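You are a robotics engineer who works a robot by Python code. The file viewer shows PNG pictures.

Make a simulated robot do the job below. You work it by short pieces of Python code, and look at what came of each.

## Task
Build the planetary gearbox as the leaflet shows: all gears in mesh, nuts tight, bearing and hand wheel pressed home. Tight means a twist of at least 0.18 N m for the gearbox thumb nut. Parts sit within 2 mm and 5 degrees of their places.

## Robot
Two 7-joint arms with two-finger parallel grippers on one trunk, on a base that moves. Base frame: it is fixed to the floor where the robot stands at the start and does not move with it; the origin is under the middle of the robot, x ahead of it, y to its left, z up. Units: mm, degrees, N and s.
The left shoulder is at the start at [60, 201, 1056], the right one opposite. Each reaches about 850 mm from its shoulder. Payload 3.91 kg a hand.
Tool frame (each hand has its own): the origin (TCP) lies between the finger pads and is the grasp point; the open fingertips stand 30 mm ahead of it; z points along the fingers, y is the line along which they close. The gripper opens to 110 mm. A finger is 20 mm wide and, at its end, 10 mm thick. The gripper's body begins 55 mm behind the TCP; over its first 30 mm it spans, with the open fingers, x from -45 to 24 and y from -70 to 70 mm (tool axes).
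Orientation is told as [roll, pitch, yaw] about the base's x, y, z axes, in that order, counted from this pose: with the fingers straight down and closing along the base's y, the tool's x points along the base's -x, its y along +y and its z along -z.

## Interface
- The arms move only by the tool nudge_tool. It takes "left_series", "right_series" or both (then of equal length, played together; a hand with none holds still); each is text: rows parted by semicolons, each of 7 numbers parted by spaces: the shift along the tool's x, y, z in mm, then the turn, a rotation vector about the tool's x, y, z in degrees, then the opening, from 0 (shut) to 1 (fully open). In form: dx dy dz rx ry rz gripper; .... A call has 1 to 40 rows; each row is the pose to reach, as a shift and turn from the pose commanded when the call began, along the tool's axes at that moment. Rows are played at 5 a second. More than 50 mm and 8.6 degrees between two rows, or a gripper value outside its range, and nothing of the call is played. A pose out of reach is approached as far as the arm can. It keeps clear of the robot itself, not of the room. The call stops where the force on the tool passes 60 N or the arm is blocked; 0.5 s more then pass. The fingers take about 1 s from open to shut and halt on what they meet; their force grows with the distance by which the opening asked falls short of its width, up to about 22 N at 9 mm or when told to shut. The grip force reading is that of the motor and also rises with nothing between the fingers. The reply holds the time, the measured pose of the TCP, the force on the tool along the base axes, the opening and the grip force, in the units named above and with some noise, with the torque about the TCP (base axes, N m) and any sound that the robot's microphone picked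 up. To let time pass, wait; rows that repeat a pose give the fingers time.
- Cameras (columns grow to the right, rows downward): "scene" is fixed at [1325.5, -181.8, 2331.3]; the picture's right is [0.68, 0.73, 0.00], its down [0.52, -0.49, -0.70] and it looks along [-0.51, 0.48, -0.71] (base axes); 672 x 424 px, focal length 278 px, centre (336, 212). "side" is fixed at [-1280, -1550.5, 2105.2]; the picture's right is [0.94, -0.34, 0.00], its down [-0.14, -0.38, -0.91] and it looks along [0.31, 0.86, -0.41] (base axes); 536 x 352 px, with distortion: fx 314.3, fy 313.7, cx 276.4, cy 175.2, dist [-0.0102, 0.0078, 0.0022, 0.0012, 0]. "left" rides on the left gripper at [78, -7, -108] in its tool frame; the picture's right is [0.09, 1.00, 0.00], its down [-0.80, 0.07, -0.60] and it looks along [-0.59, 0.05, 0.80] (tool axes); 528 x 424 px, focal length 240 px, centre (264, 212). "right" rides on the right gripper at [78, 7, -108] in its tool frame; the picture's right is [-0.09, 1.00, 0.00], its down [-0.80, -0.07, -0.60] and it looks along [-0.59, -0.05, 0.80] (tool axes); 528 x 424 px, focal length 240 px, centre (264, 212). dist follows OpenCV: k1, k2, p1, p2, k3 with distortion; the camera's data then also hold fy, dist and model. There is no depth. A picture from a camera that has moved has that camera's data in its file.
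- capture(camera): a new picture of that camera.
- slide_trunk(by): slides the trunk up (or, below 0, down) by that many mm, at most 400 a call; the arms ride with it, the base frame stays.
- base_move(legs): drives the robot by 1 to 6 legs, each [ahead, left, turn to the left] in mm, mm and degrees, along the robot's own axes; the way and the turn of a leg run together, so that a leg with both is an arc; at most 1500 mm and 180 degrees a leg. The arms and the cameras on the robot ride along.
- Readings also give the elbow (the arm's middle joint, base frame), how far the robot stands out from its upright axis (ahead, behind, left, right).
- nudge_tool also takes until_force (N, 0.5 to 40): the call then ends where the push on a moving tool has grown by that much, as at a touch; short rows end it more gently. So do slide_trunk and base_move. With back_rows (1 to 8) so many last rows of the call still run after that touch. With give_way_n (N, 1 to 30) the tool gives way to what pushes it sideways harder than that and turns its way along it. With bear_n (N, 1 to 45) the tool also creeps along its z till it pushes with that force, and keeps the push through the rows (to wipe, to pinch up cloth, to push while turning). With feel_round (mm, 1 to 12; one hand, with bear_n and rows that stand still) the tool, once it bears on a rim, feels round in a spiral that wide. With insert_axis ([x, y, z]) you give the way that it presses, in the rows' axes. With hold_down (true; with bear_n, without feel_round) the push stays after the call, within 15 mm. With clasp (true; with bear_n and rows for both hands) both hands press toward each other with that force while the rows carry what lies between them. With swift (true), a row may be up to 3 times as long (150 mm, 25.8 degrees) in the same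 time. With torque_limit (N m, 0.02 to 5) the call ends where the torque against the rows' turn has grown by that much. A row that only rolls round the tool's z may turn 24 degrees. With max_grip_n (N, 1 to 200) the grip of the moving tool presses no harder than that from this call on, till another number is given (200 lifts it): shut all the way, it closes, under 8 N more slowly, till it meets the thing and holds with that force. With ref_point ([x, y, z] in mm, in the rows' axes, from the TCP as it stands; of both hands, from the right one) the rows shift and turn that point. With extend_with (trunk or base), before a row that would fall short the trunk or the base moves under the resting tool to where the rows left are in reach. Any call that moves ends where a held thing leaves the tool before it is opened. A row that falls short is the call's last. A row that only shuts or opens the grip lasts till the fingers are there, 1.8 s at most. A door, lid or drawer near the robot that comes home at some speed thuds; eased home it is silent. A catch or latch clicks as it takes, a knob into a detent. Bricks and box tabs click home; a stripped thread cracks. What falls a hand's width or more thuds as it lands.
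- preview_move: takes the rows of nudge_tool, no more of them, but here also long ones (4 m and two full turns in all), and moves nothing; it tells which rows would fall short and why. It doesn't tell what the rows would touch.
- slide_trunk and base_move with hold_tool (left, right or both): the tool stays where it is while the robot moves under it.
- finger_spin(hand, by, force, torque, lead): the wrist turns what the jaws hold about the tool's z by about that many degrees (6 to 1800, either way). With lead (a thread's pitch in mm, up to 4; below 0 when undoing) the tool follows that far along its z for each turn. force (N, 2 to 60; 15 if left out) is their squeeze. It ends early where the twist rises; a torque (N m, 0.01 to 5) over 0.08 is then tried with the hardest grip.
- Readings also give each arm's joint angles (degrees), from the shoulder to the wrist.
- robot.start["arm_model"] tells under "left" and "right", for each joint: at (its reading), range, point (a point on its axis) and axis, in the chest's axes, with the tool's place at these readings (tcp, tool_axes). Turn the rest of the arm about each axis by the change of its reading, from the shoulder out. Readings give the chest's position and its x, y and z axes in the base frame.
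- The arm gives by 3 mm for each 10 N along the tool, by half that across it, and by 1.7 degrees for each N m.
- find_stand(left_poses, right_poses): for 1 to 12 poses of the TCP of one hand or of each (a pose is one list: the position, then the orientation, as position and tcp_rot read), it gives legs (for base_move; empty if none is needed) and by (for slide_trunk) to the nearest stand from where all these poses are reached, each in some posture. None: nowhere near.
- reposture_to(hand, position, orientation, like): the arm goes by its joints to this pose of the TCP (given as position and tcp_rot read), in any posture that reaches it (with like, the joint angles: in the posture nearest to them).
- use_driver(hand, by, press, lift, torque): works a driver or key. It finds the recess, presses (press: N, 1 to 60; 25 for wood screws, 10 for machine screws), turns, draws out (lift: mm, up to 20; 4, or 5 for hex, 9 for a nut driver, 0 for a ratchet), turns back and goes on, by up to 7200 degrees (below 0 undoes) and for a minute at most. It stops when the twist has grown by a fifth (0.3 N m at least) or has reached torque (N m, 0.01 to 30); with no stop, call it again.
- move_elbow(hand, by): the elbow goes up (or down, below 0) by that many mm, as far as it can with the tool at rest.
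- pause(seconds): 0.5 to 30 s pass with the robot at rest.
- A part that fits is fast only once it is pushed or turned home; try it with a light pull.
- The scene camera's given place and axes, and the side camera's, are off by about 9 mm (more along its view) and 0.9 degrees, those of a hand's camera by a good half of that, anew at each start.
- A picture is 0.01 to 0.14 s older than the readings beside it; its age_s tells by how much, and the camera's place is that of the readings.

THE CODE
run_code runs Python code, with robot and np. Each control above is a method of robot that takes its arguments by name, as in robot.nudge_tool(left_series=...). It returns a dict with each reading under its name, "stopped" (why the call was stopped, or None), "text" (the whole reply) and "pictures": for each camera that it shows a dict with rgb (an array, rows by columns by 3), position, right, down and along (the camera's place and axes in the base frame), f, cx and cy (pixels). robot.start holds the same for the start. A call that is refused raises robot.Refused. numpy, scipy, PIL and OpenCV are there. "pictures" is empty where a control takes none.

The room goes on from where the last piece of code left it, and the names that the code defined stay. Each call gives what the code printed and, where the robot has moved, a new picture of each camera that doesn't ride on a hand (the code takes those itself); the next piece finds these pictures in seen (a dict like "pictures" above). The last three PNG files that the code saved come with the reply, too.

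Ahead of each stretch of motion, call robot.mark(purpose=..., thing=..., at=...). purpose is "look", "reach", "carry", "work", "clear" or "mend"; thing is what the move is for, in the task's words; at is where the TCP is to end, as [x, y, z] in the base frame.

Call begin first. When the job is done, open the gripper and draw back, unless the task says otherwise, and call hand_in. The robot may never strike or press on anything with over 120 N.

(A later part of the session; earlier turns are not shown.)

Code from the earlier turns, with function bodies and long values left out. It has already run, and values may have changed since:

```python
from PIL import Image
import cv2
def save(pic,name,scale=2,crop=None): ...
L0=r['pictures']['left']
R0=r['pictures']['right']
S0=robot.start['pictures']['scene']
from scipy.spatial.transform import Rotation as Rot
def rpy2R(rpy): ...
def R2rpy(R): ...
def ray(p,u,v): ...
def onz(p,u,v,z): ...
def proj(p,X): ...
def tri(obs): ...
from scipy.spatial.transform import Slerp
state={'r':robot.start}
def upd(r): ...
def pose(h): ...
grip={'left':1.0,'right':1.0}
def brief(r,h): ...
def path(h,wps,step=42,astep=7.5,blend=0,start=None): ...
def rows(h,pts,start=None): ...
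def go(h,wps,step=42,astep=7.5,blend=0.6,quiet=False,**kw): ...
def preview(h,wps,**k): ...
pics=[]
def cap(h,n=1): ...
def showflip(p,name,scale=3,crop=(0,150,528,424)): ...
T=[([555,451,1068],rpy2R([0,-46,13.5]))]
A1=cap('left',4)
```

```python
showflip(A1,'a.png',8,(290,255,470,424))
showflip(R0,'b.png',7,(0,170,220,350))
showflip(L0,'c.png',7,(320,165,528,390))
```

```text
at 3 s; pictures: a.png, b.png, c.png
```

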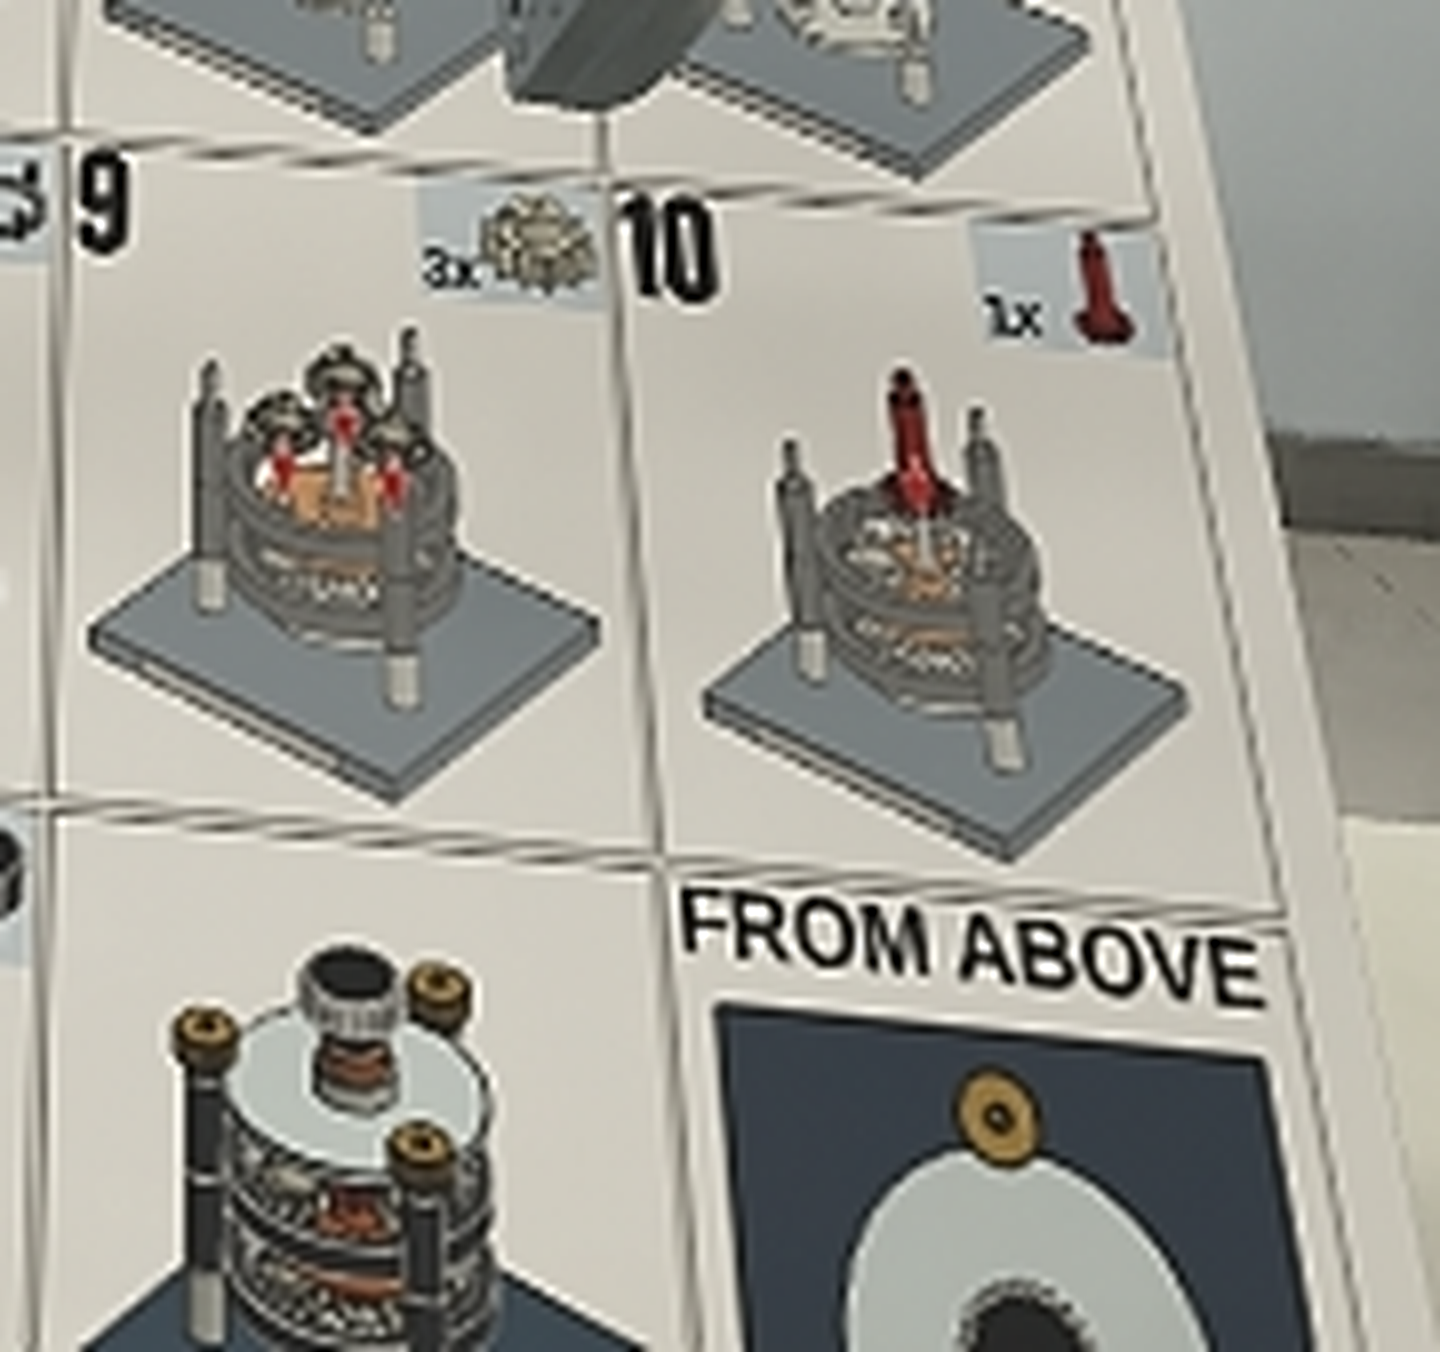

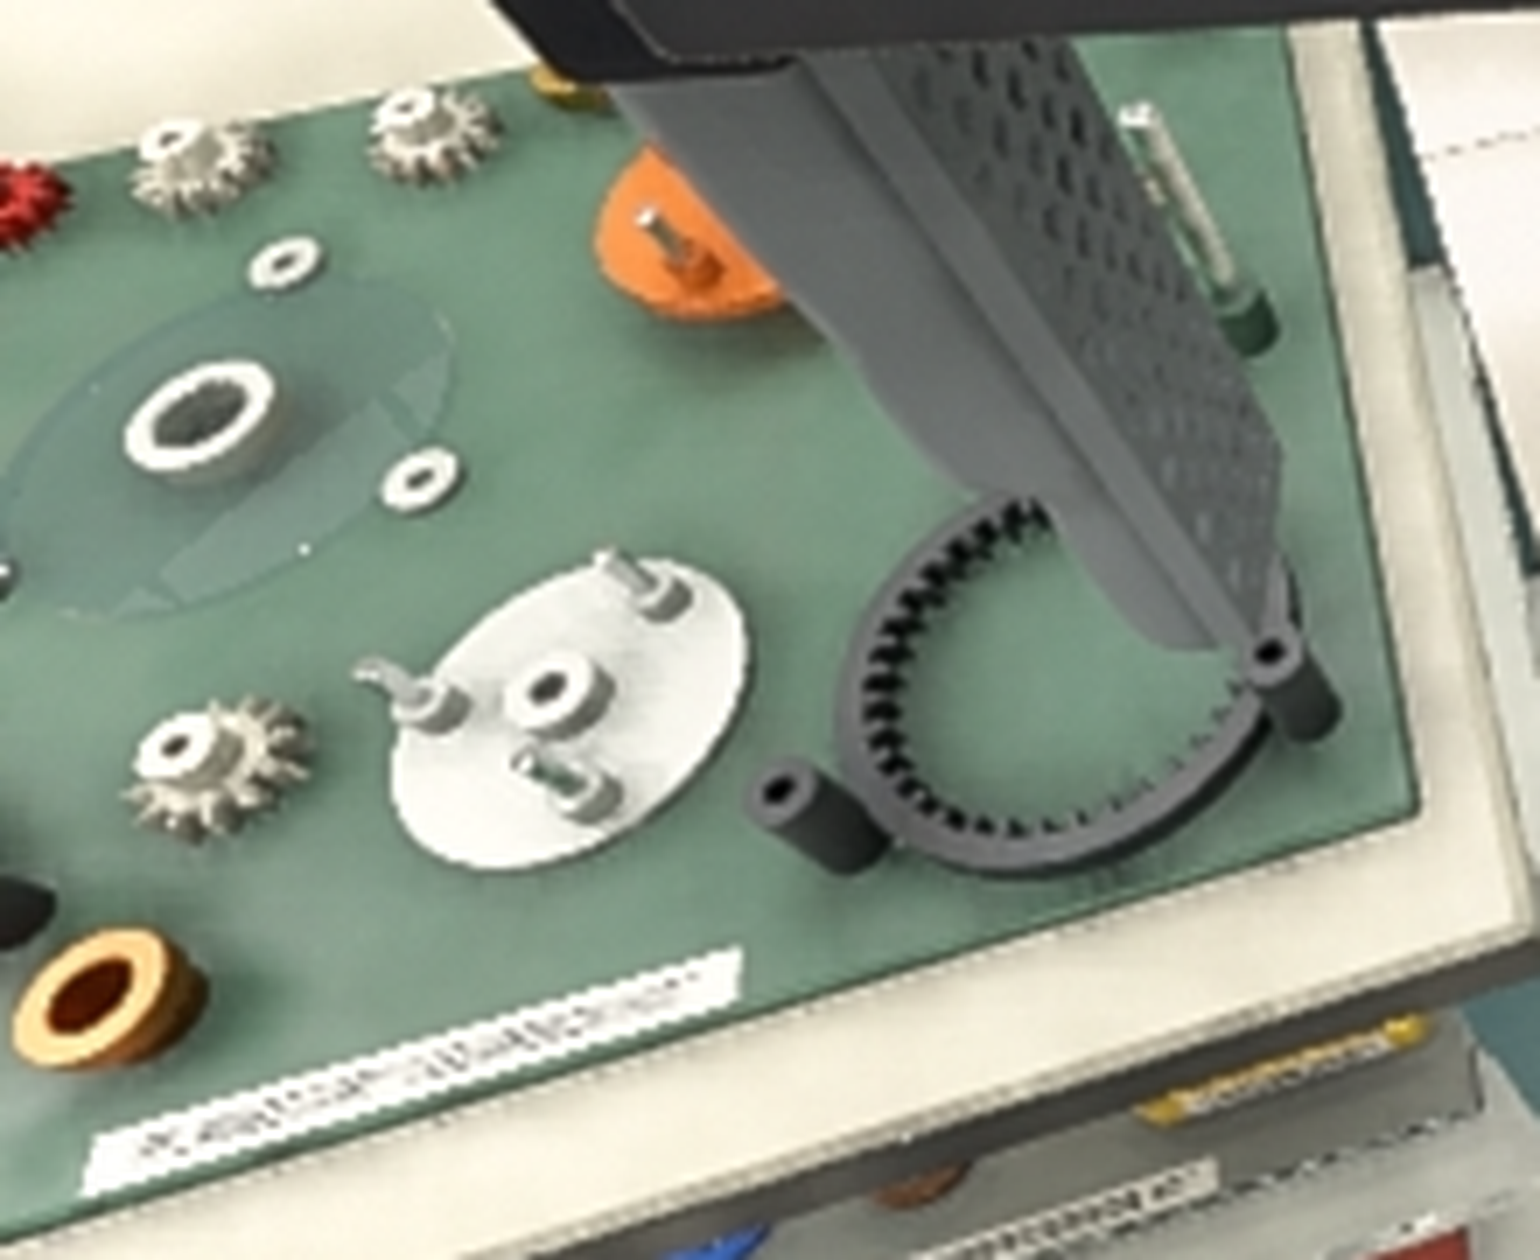

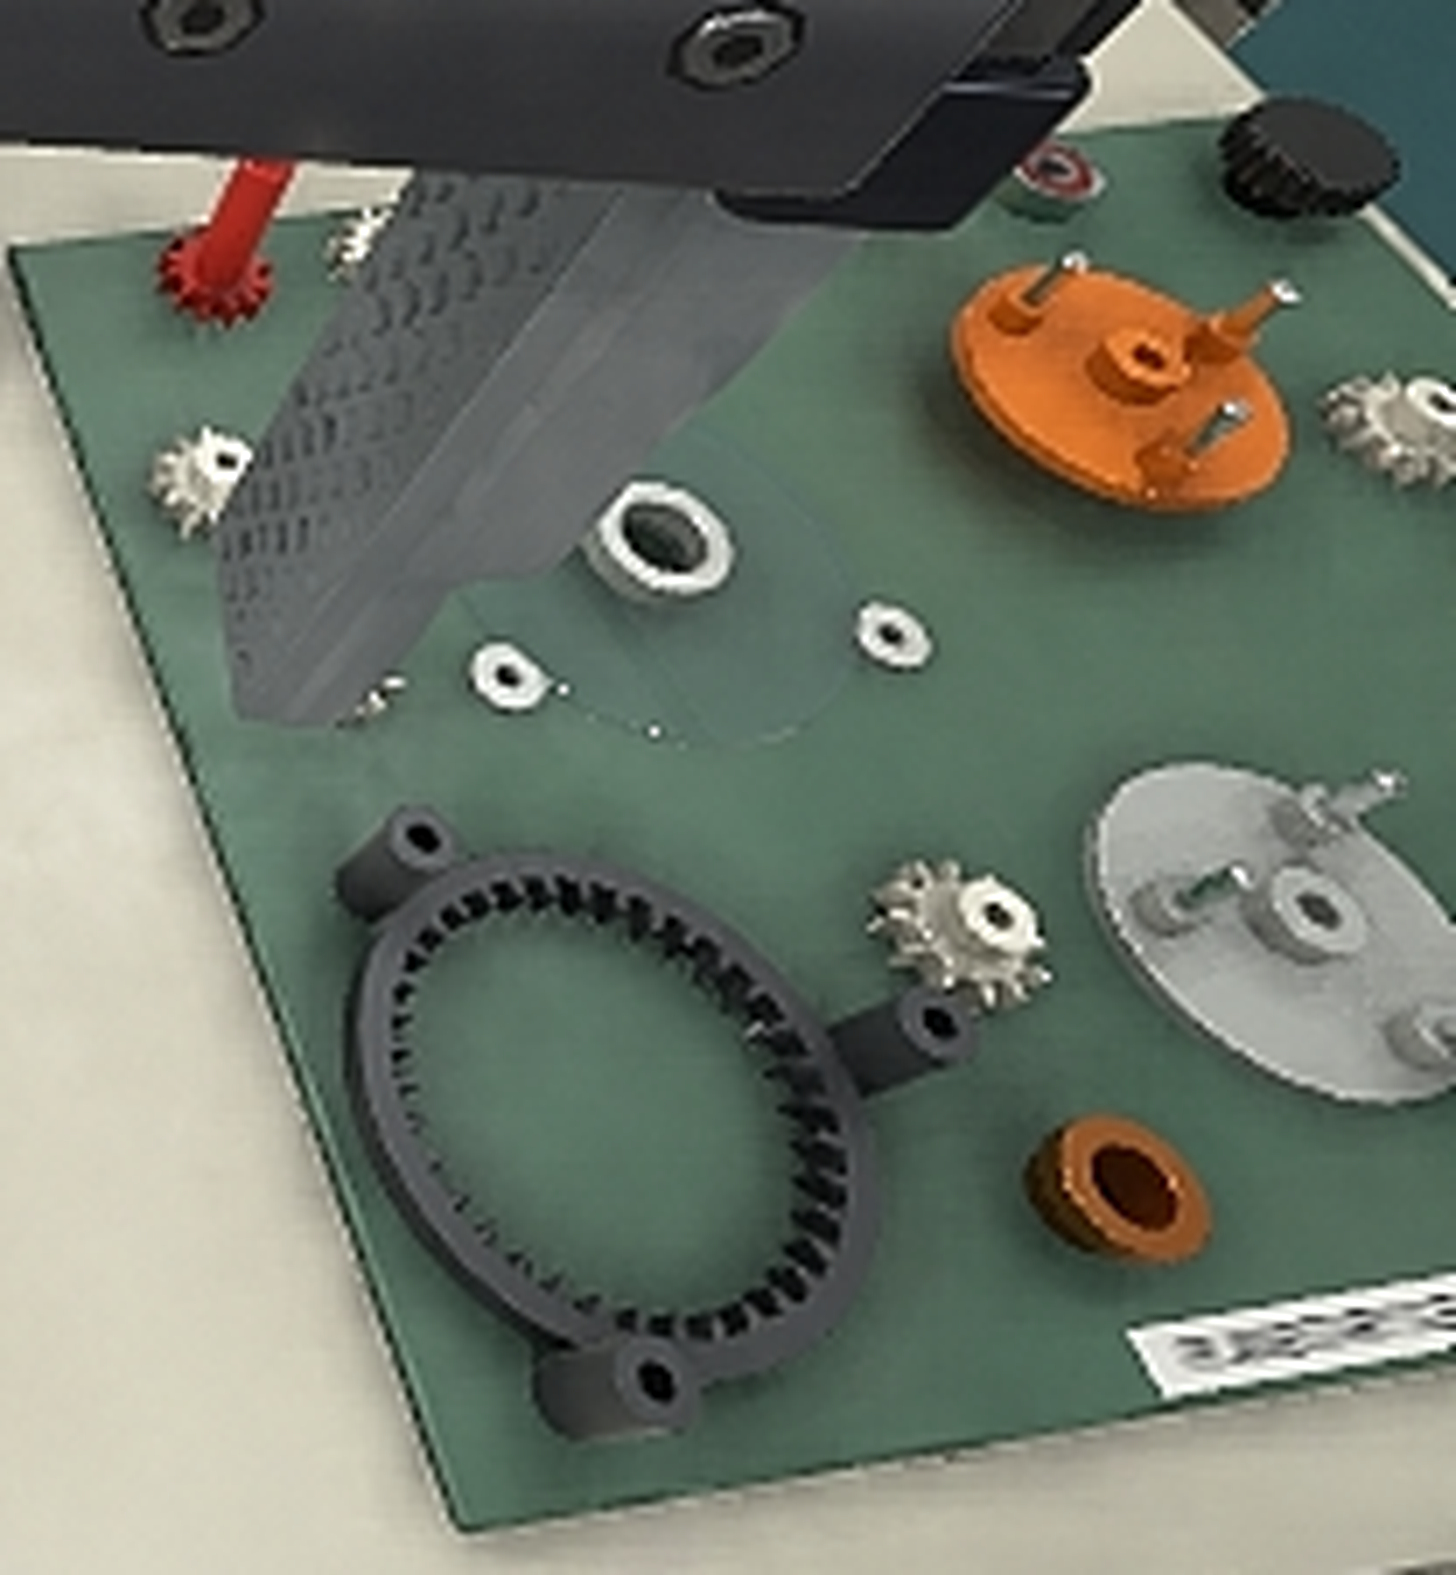

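```python
parts0=dict(ringA=(340,578),ringB=(182,740),bush=(277,612),pl1=(303,637),grey=(260,680),cover=(370,663),pl2=(404,603),pl3=(440,618),pl4=(441,690),pl5=(409,726),pl6=(253,814),red=(468,661),nut1=(394,757),nut2=(367,790),nut3=(224,793),orange=(310,757),bearing=(335,832),wheel=(286,878),shaft=(201,812),plate=(537,442))
a=np.radians(13.5);U=np.array([np.cos(a),np.sin(a),0]);V=np.array([-np.sin(a),np.cos(a),0])
P0={}
for k,(u,v) in parts0.items():
    X=onz(S0,190+u/4,140+v/4,838)+[16,-10,0];P0[k]=X;print(k,X,round(X@U),round(X@V))
ps=[robot.capture(camera='left')['pictures']['left'] for i in range(6)]
for p in ps: print(np.array2string(p['position'],precision=2),np.array2string(p['along'],precision=4))
print(np.std([p['rgb'].astype(float) for p in ps],0).mean())
def fs(h,names,yaw=0):
    r=robot.find_stand(**{h+'_poses':[[*P0[n][:2],z,0,0,yaw] for n in names for z in (860,960)]}); print(h,names,r['text'])
fs('left',['plate','wheel','bearing','ringB','shaft'])
fs('right',['plate','wheel','bearing','ringB','shaft'])
fs('left',['plate','bearing','ringB','shaft'])
fs('right',['plate','bearing','ringB','shaft'])
print(state['r']['text'])
```

```text
ringA [466.6 126.2 838. ] 483 14
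ringB [ 524.4 -167.7  838. ] 471 -285
bush [450.   27.3 838. ] 444 -79
pl1 [509.3  33.3 838. ] 503 -86
grey [523.  -46.2 838. ] 498 -167
cover [607.5  80.7 838. ] 610 -63
pl2 [565.3 171.6 838. ] 590 35
pl3 [620.5 195.5 838. ] 649 45
pl4 [707.3 129.6 838. ] 718 -39
pl5 [717.7  66.7 838. ] 713 -103
pl6 [ 672.7 -148.5  838. ] 619 -301
red [699.8 183.7 838. ] 723 15
nut1 [737.6  27.  838. ] 724 -146
nut2 [748.1 -24.1 838. ] 722 -198
nut3 [ 624.1 -162.2  838. ] 569 -303
orange [661.2 -54.6 838. ] 630 -207
bearing [763. -84. 838.] 722 -260
wheel [ 766.7 -158.9  838. ] 708 -334
shaft [ 624.9 -196.   838. ] 562 -336
plate [479.8 507.9 838. ] 585 382
[ 427.8  413.9 1088.5] [ 0.9509  0.2792 -0.1336]
[ 427.8  413.9 1088.5] [ 0.9509  0.2792 -0.1336]
[ 427.8  413.9 1088.5] [ 0.9509  0.2792 -0.1336]
[ 427.8  413.9 1088.5] [ 0.9509  0.2792 -0.1336]
[ 427.8  413.9 1088.5] [ 0.9509  0.2792 -0.1336]
[ 427.8  413.9 1088.5] [ 0.9509  0.2792 -0.1336]
5.208682799687413
left ['plate', 'wheel', 'bearing', 'ringB', 'shaft'] legs: [[75.0, 0.0, 0.0], [0.0, 0.0, -60.0]]
by: 0.0
right ['plate', 'wheel', 'bearing', 'ringB', 'shaft'] legs: [[75.0, 0.0, 0.0], [0.0, 0.0, 90.0]]
by: 0.0
left ['plate', 'bearing', 'ringB', 'shaft'] legs: [[75.0, 0.0, 0.0], [0.0, 0.0, -60.0]]
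by: 0.0
right ['plate', 'bearing', 'ringB', 'shaft'] legs: [[75.0, 0.0, 0.0], [0.0, 0.0, 90.0]]
by: 0.0
time_s: 2.6
left_position: [555.8, 451.4, 1068.4]
left_tcp_rot: [0.2, -46.0, 13.1]
left_force: [-0.6, 0.2, -0.3]
left_torque: [-0.03, 0.0, 0.02]
left_opening: 110.0
left_grasp_force: 0.0
left_joint angles: [19.4, 15.0, -4.4, 95.0, -13.6, 17.2, -7.3]
left_elbow: [144.2, 342.9, 1353.4]
right_position: [412.2, -359.2, 1122.3]
right_tcp_rot: [0.1, 0.1, 0.1]
right_force: [-0.3, -0.2, 0.3]
right_torque: [-0.03, -0.02, 0.0]
right_opening: 110.1
right_grasp_force: 0.0
right_joint angles: [12.3, 7.4, 4.1, 87.1, -20.5, 83.0, -6.1]
right_elbow: [104.6, -324.8, 1367.5]
left joints allow a turn about the tool's z of: [200.0, -240.0]
trunk travel left (down, up): [-500.0, 90.0]
robot x, y, heading: [-1.9, -4.0, 0.2]
stands out: [598.0, 287.0, 521.0, 428.0]
chest position: [1.2, 0.8, 1055.8]
chest axes: [[1.0, 0.0, -0.0015], [0.0, 1.0, -0.0001], [0.0015, 0.0001, 1.0]]
at 3 s; pictures: scene, side
```

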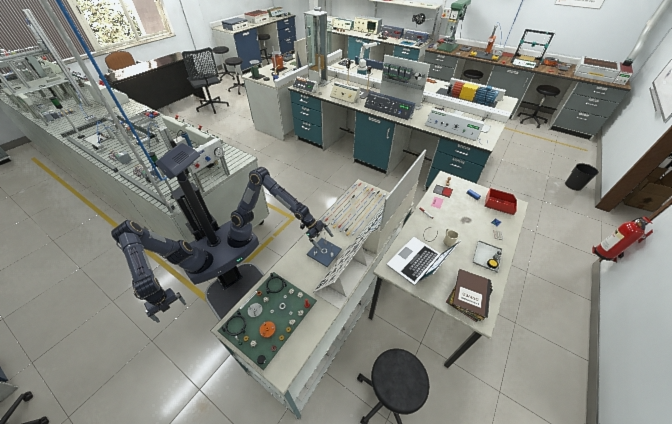

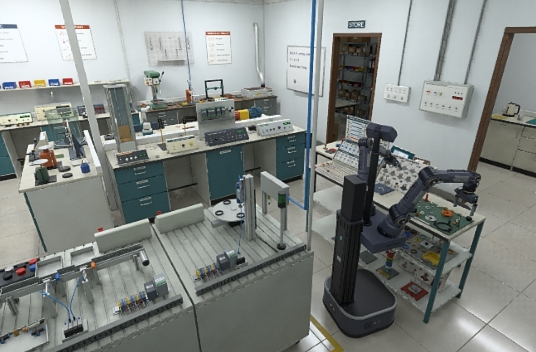

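```python
S1=cap('scene',12); D1=cap('side',12)
def draw(p,name,polys=(),pts=(),scale=4,crop=None,flip=False):
    rgb=p['rgb']; H,W=rgb.shape[:2]
    if crop is None: crop=(0,0,W,H)
    if flip: rgb=rgb[::-1,::-1]
    x0,y0,x1,y1=[int(c) for c in crop]; x0=max(x0,0);y0=max(y0,0);x1=min(x1,W);y1=min(y1,H)
    im=cv2.resize(np.ascontiguousarray(rgb[y0:y1,x0:x1]),None,fx=scale,fy=scale,interpolation=cv2.INTER_CUBIC)
    def m(uv):
        uv=np.atleast_2d(uv).astype(float)
        if flip: uv=np.array([W,H])-uv
        return (uv-[x0,y0])*scale-0.5
    for P in polys:
        q=m(proj(p,P)); cv2.polylines(im,[np.round(q*16).astype(np.int32)],False,(255,0,255),1,cv2.LINE_AA,4)
    for P in pts:
        q=m(proj(p,P))[0]; cv2.circle(im,tuple(np.round(q*16).astype(int).tolist()),40,(0,255,255),-1,cv2.LINE_AA,4)
    Image.fromarray(im).save(name); return (x0,y0,scale)
def rect(x0,x1,y0,y1,z): return np.array([[x0,y0,z],[x1,y0,z],[x1,y1,z],[x0,y1,z],[x0,y0,z]],float)
draw(S1,'a.png',[rect(-287,250,-250,250,200)],crop=(150,180,330,360),scale=6)
draw(D1,'b.png',[rect(-287,250,-250,250,200),rect(-287,250,-250,250,0)],crop=(300,170,500,352),scale=6)
A1=cap('left',24); showflip(A1,'c.png')
```

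```text
at 3 s; pictures: a.png, b.png, c.png
```

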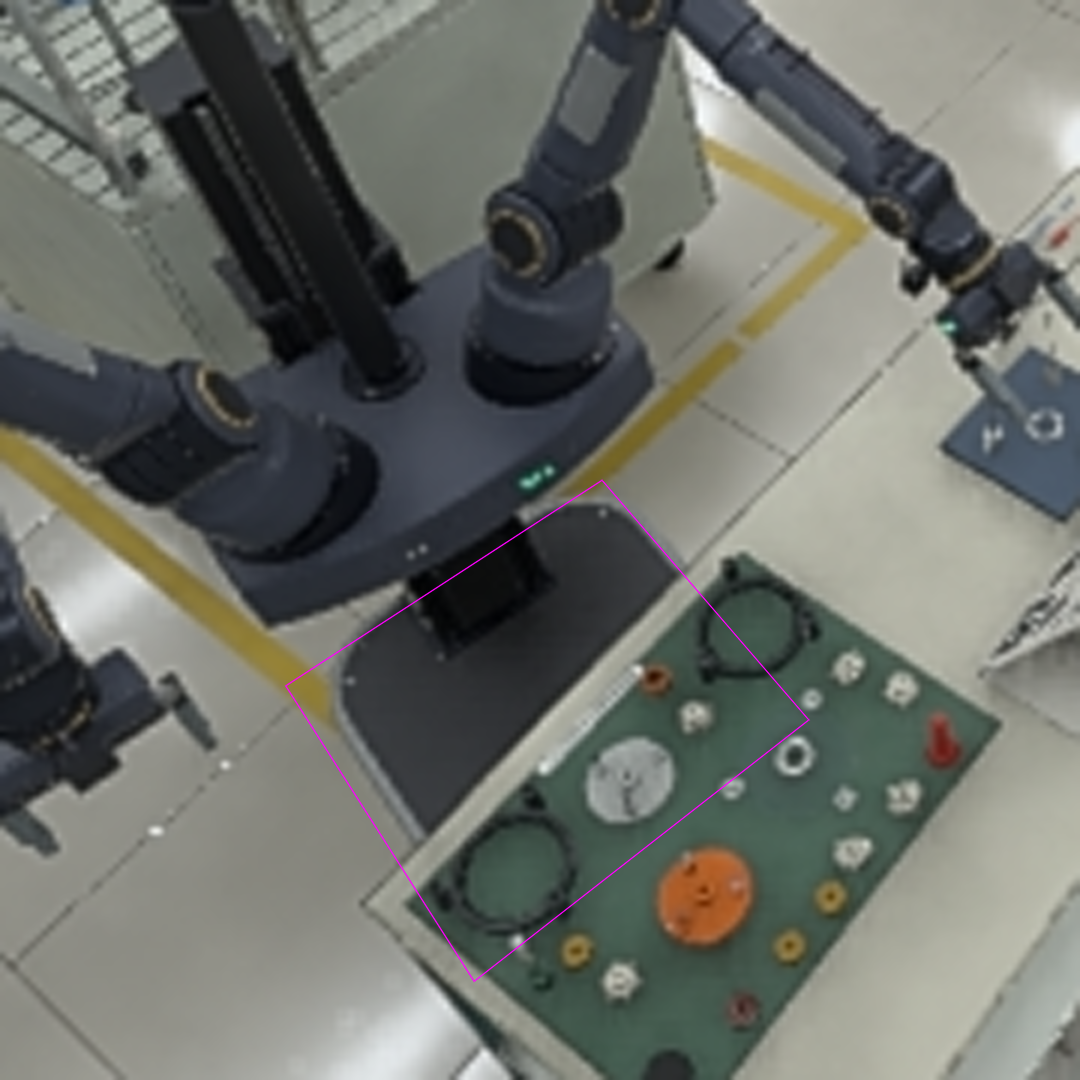

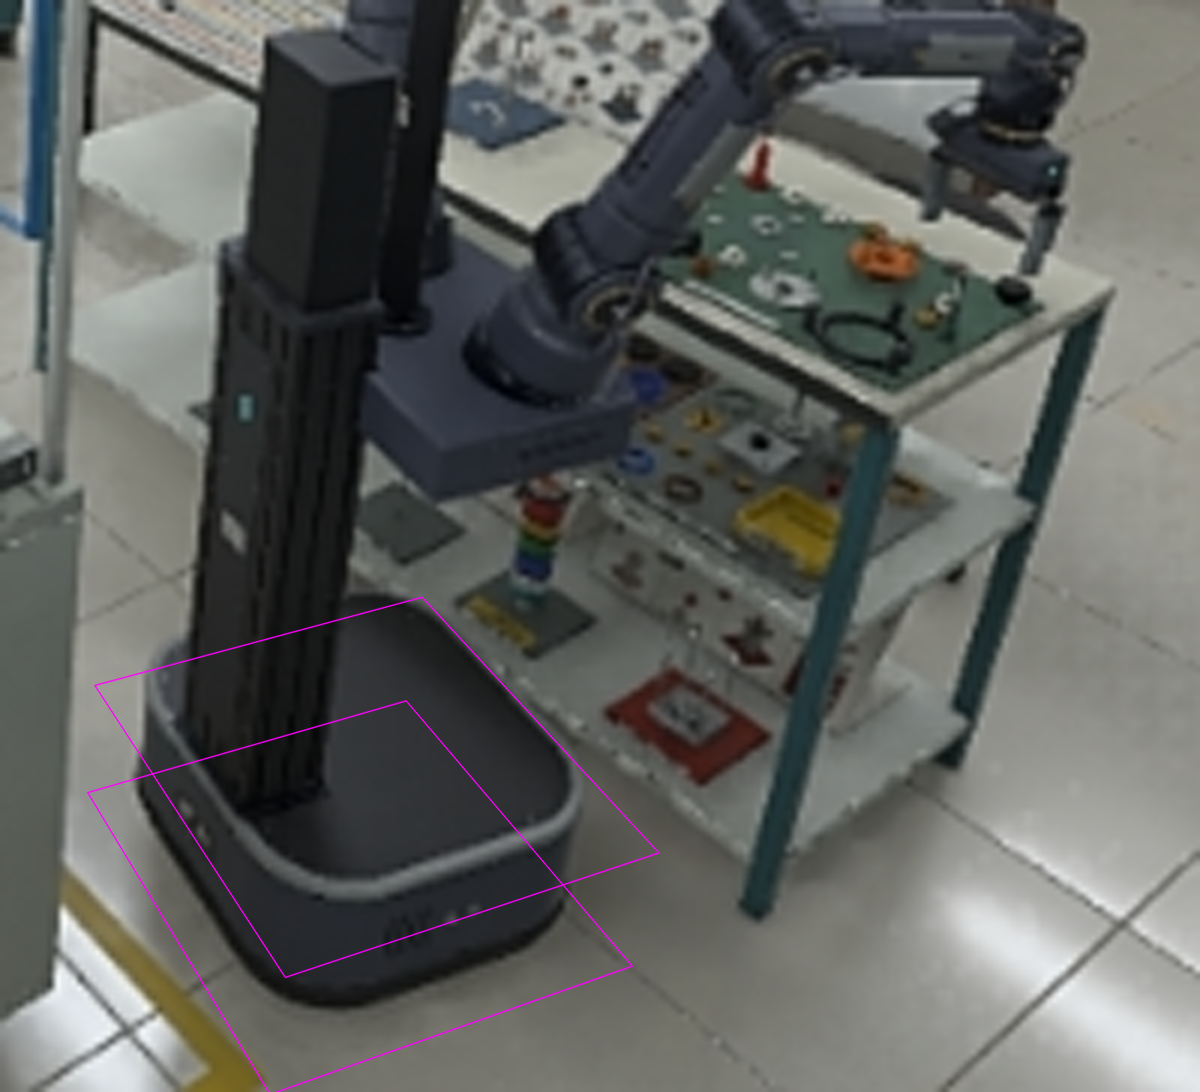

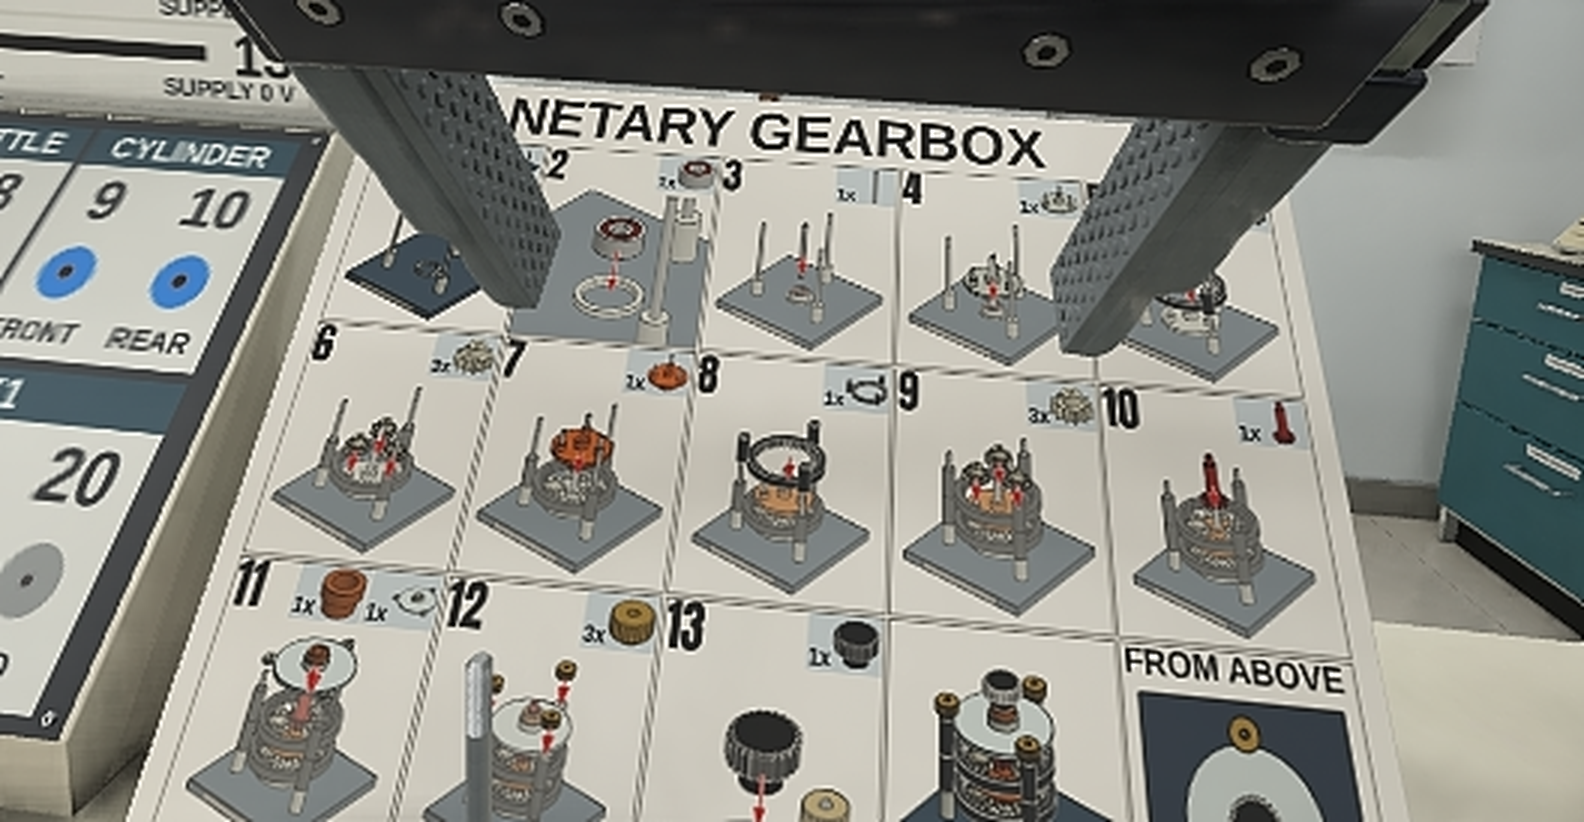

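```python
def vert(p,uv,XY):
    o,d=ray(p,*uv); t=((np.array(XY[:2])-o[:2])@d[:2])/(d[:2]@d[:2]); X=o+t*d; return X
for b,c,t in (((637,242),(643,246),(674,298)),((771,224),(783,232),(855,277))):
    B=onz(L0,b[0]/2,b[1]/2,836); print(B,vert(L0,np.array(c)/2,B),vert(L0,np.array(t)/2,B))
B=onz(L0,696/2,335/2,836);print(B, vert(A1,(528-480/3,424-150-657/3),B))
print(onz(L0,702/2,270/2,838),onz(L0,680/2,273/2,838),onz(L0,725/2,267/2,838))
for uv in ((268,215),(245,255),(190,262),(150,240)): print(onz(S1,*uv,0))
```

```text
[469.4 440.8 836. ] [467.9 442.4 851.9] [468.9 441.4 957.6]
[446.1 545.2 836. ] [446.3 545.2 859. ] [445.9 545.3 959.3]
[547.  513.9 836. ] [547.2 513.7 960.6]
[486.8 500.3 838. ] [490.9 482.5 838. ] [482.6 518.9 838. ]
[-848.3  769.8    0. ]
[-529.6  282.9    0. ]
[-829.4 -161.9    0. ]
[-1396.4  -358.      0. ]
at 3 s; pictures: none, as the robot has not moved
```

```python
robot.mark(purpose='look',thing='leaflet and base plate',at=[470,480,1020])
r=go('left',[([515,464,1045],rpy2R([0,-36,13.5]))])
A2=cap('left',6); showflip(A2,'a.png')
r=go('left',[([470,480,1020],rpy2R([0,0,13]))])
A3=cap('left',6); showflip(A3,'b.png')
```

```text
left t 3.6 stop: None pos [512.0, 463.8, 1046.0] rot [-0.2, -36.3, 14.0] F [0.5, -0.4, -0.6] T [-0.03, 0.03, 0.02] open 110.0 gf 0.0 q [23.2, 13.2, -4.1, 95.9, -11.0, 26.8, -11.6]
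   >> left joints allow a turn about the tool's z of: [200.0, -240.0]
left t 5.2 stop: None pos [472.0, 480.2, 1020.0] rot [0.1, 0.2, 12.9] F [-0.4, -0.4, 0.0] T [0.0, 0.02, -0.03] open 110.0 gf 0.1 q [21.5, 26.4, -7.6, 72.6, -14.9, 72.2, -11.7]
   >> left joints allow a turn about the tool's z of: [170.0, -230.0]
at 5 s; pictures: scene, side, a.png, b.png
```

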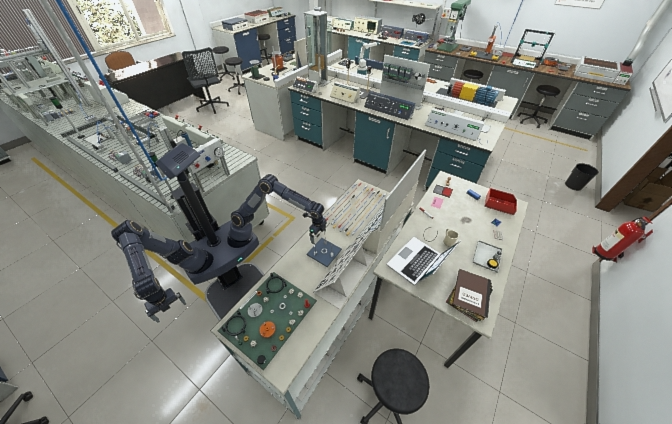

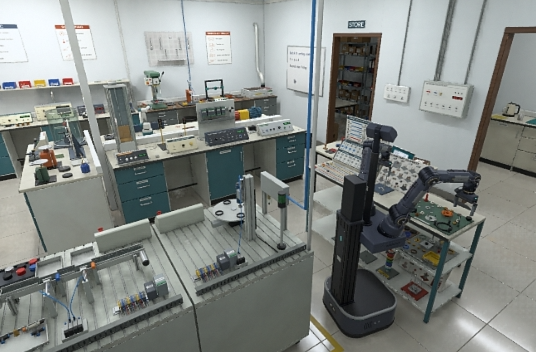

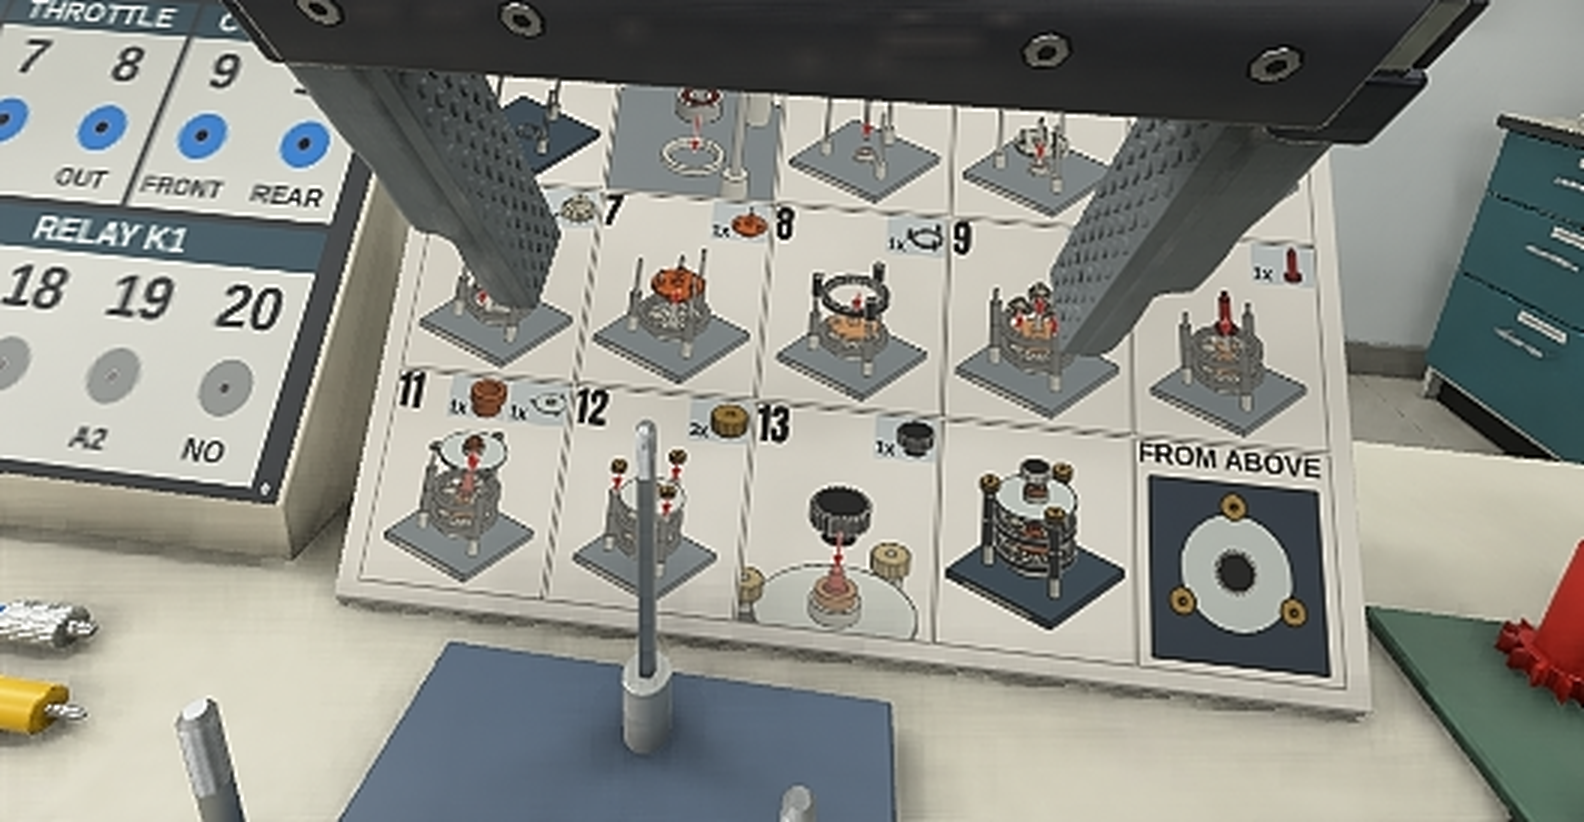

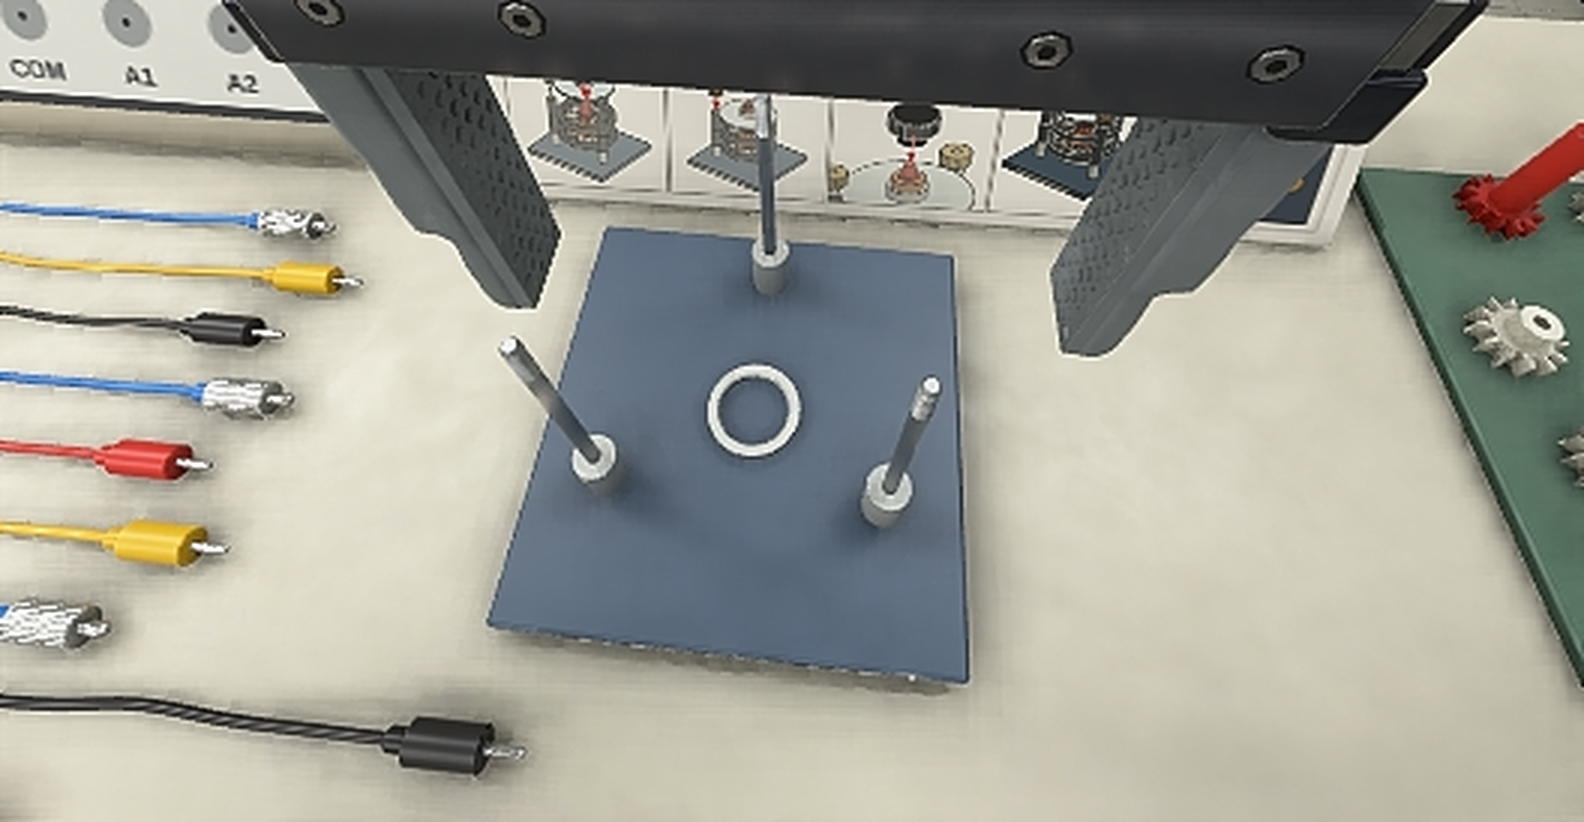

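```python
robot.mark(purpose='reach',thing='bearing',at=[695,68,1020])
r=upd(robot.base_move(legs=[[50,-110,-30]])); print(r['text'])
B1=cap('left',6); showflip(B1,'a.png')
```

```text
time_s: 7.2
left_position: [670.5, 57.9, 1019.2]
left_tcp_rot: [0.1, 0.1, -17.7]
left_force: [-1.0, 0.1, 0.1]
left_torque: [0.01, 0.0, 0.0]
left_opening: 110.0
left_grasp_force: 0.1
left_joint angles: [21.5, 26.3, -7.7, 72.7, -15.0, 72.1, -11.6]
left_elbow: [374.0, 88.5, 1321.2]
right_position: [194.0, -635.4, 1124.4]
right_tcp_rot: [0.0, 0.1, -30.6]
right_force: [0.1, -0.3, 0.4]
right_torque: [0.0, -0.03, 0.02]
right_opening: 110.1
right_grasp_force: 0.0
right_joint angles: [12.4, 7.5, 4.1, 87.2, -20.5, 82.9, -6.2]
right_elbow: [-56.7, -447.1, 1365.4]
trunk travel left (down, up): [-500.0, 90.0]
robot x, y, heading: [19.1, -120.9, -30.7]
stands out: [521.0, 287.0, 552.0, 427.0]
chest position: [23.2, -117.5, 1055.2]
chest axes: [[0.8608, -0.5089, -0.0016], [0.5089, 0.8608, -0.0008], [0.0018, -0.0001, 1.0]]
at 7 s; pictures: scene, side, a.png
```

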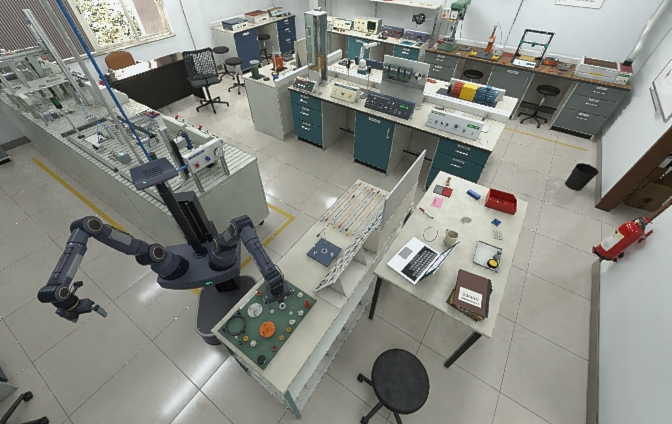

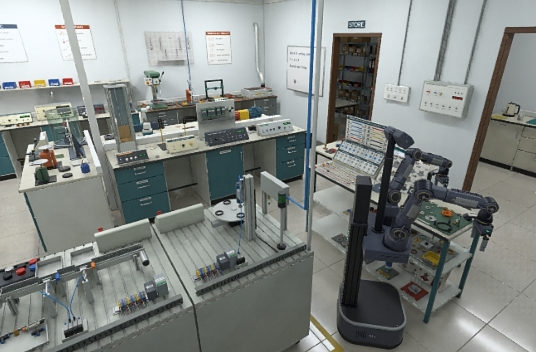

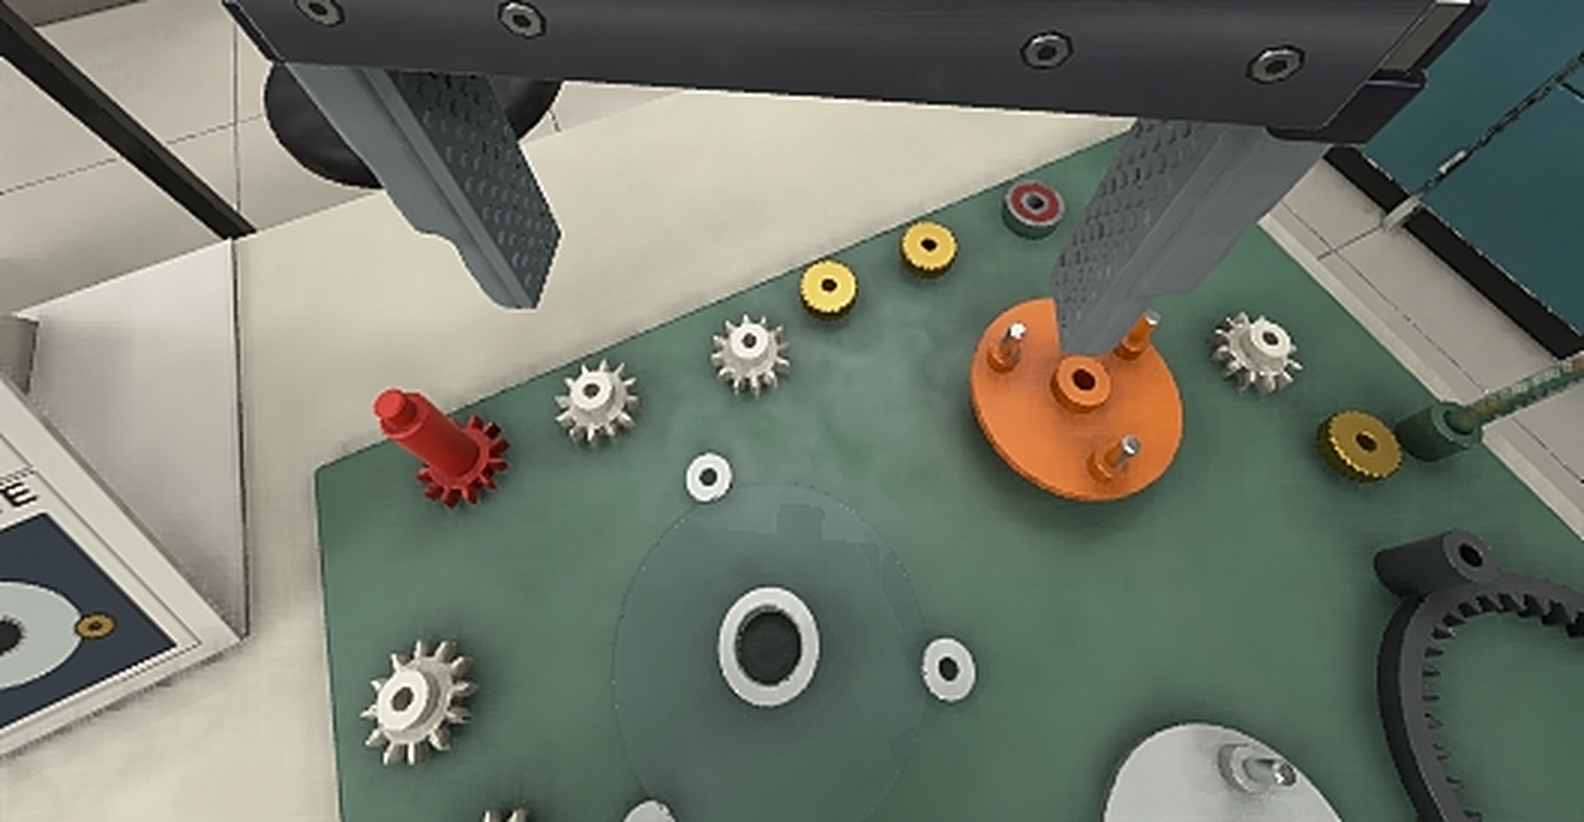

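```python
np.set_printoptions(precision=2,suppress=True)
def camR(p): 
    M=np.stack([p['right'],p['down'],p['along']],1); u,s,vt=np.linalg.svd(M); return u@vt
L0['state']=robot.start
for p in (L0,A1,A2,A3,B1):
    s=p['state']; Rt=rpy2R(s['left_tcp_rot']); t=np.array(s['left_position'])
    print(Rt.T@(p['position']-t), Rot.from_matrix(Rt.T@camR(p)).as_rotvec(degrees=True),p['f'],p.get('age_s'))
ps=[robot.capture(camera='left') for i in range(5)]
print(ps[0].keys())
for q in ps: print(q['pictures']['left']['position'],q['pictures']['left']['age_s'],q['pictures']['left']['rgb'].mean((0,1)))
d=ps[0]['pictures']['left']['rgb'].astype(float)-ps[1]['pictures']['left']['rgb']
Image.fromarray(np.clip(128+4*d,0,255).astype(np.uint8)).resize((1056,848)).save('a.png')
```

```text
[  77.68   -7.34 -109.06] [-29.53 -26.99  81.73] 240.1 0.023
[  78.05   -7.13 -109.78] [-29.45 -26.87  81.79] 240.1 0.04
[  77.4    -7.56 -108.45] [-29.35 -27.08  81.78] 240.1 0.034
[  78.13   -6.93 -109.24] [-29.5  -27.14  81.74] 240.1 0.05
[  77.41   -8.81 -109.68] [-29.37 -26.88  81.75] 240.1 0.05
dict_keys(['stopped', 'text', 'taken', 'pictures'])
[ 594.2   72.8 1129. ] 0.05 [ 99.44 104.47  98.7 ]
[ 594.2   72.8 1129. ] 0.05 [ 99.95 105.01  99.22]
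[ 594.2   72.8 1129. ] 0.05 [93.62 98.39 92.92]
[ 594.2   72.8 1129. ] 0.05 [ 97.82 102.77  97.09]
[ 594.2   72.8 1129. ] 0.05 [ 96.82 101.74  96.11]
at 7 s; pictures: a.png
```

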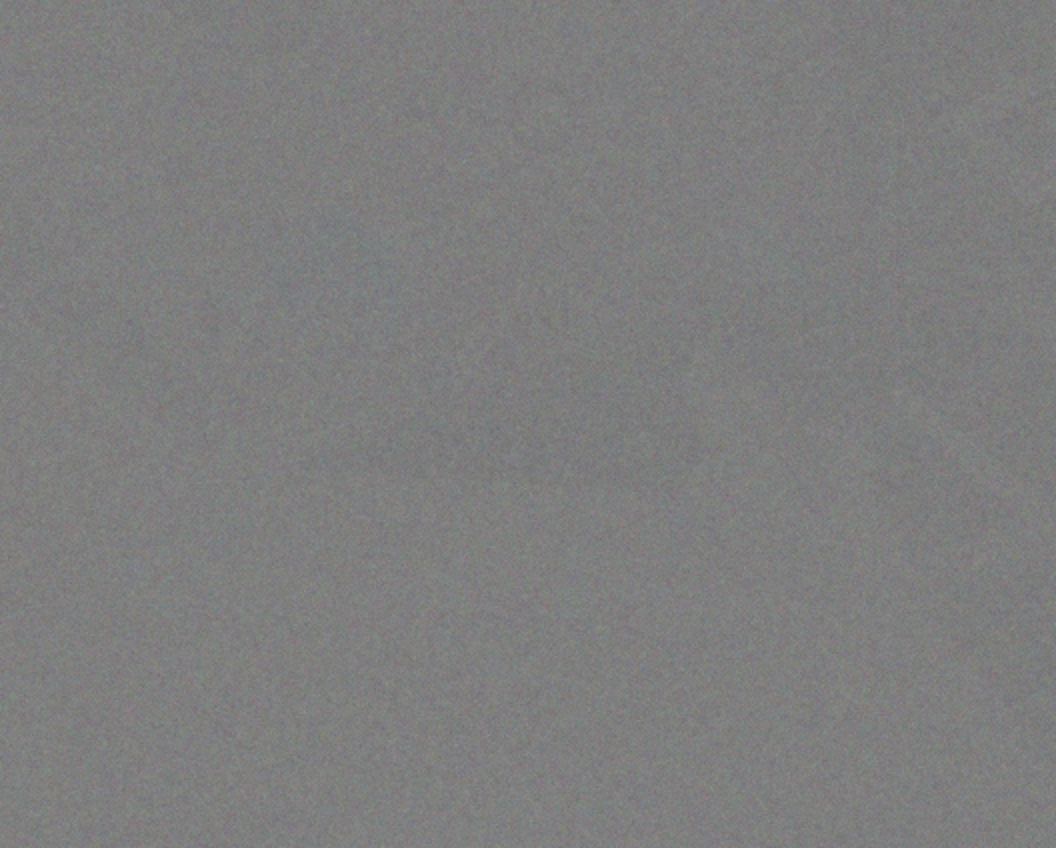

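```python
print(tri([(B1,528-1035/3,424-150-202/3),(L0,528-320-1055/7,424-165-165/7)]))
robot.mark(purpose='reach',thing='bearing',at=[760,-84,865])
r=go('left',[([750,-86,955],rpy2R([0,0,13]),0.42)])
B2=cap('left',6); showflip(B2,'a.png')
```

```text
(array([762.75, -85.01, 844.1 ]), [array([-0.5, -0.4]), array([0.4, 0.3])])
left t 8.7 stop: None pos [750.8, -88.0, 955.2] rot [-0.2, 0.1, 13.3] F [0.2, -0.2, -1.1] T [0.02, -0.01, 0.03] open 46.5 gf 0.1 q [10.2, 51.4, -11.8, 47.7, -10.1, 75.6, 28.6]
   >> left joints allow a turn about the tool's z of: [210.0, -160.0]
at 9 s; pictures: scene, side, a.png
```

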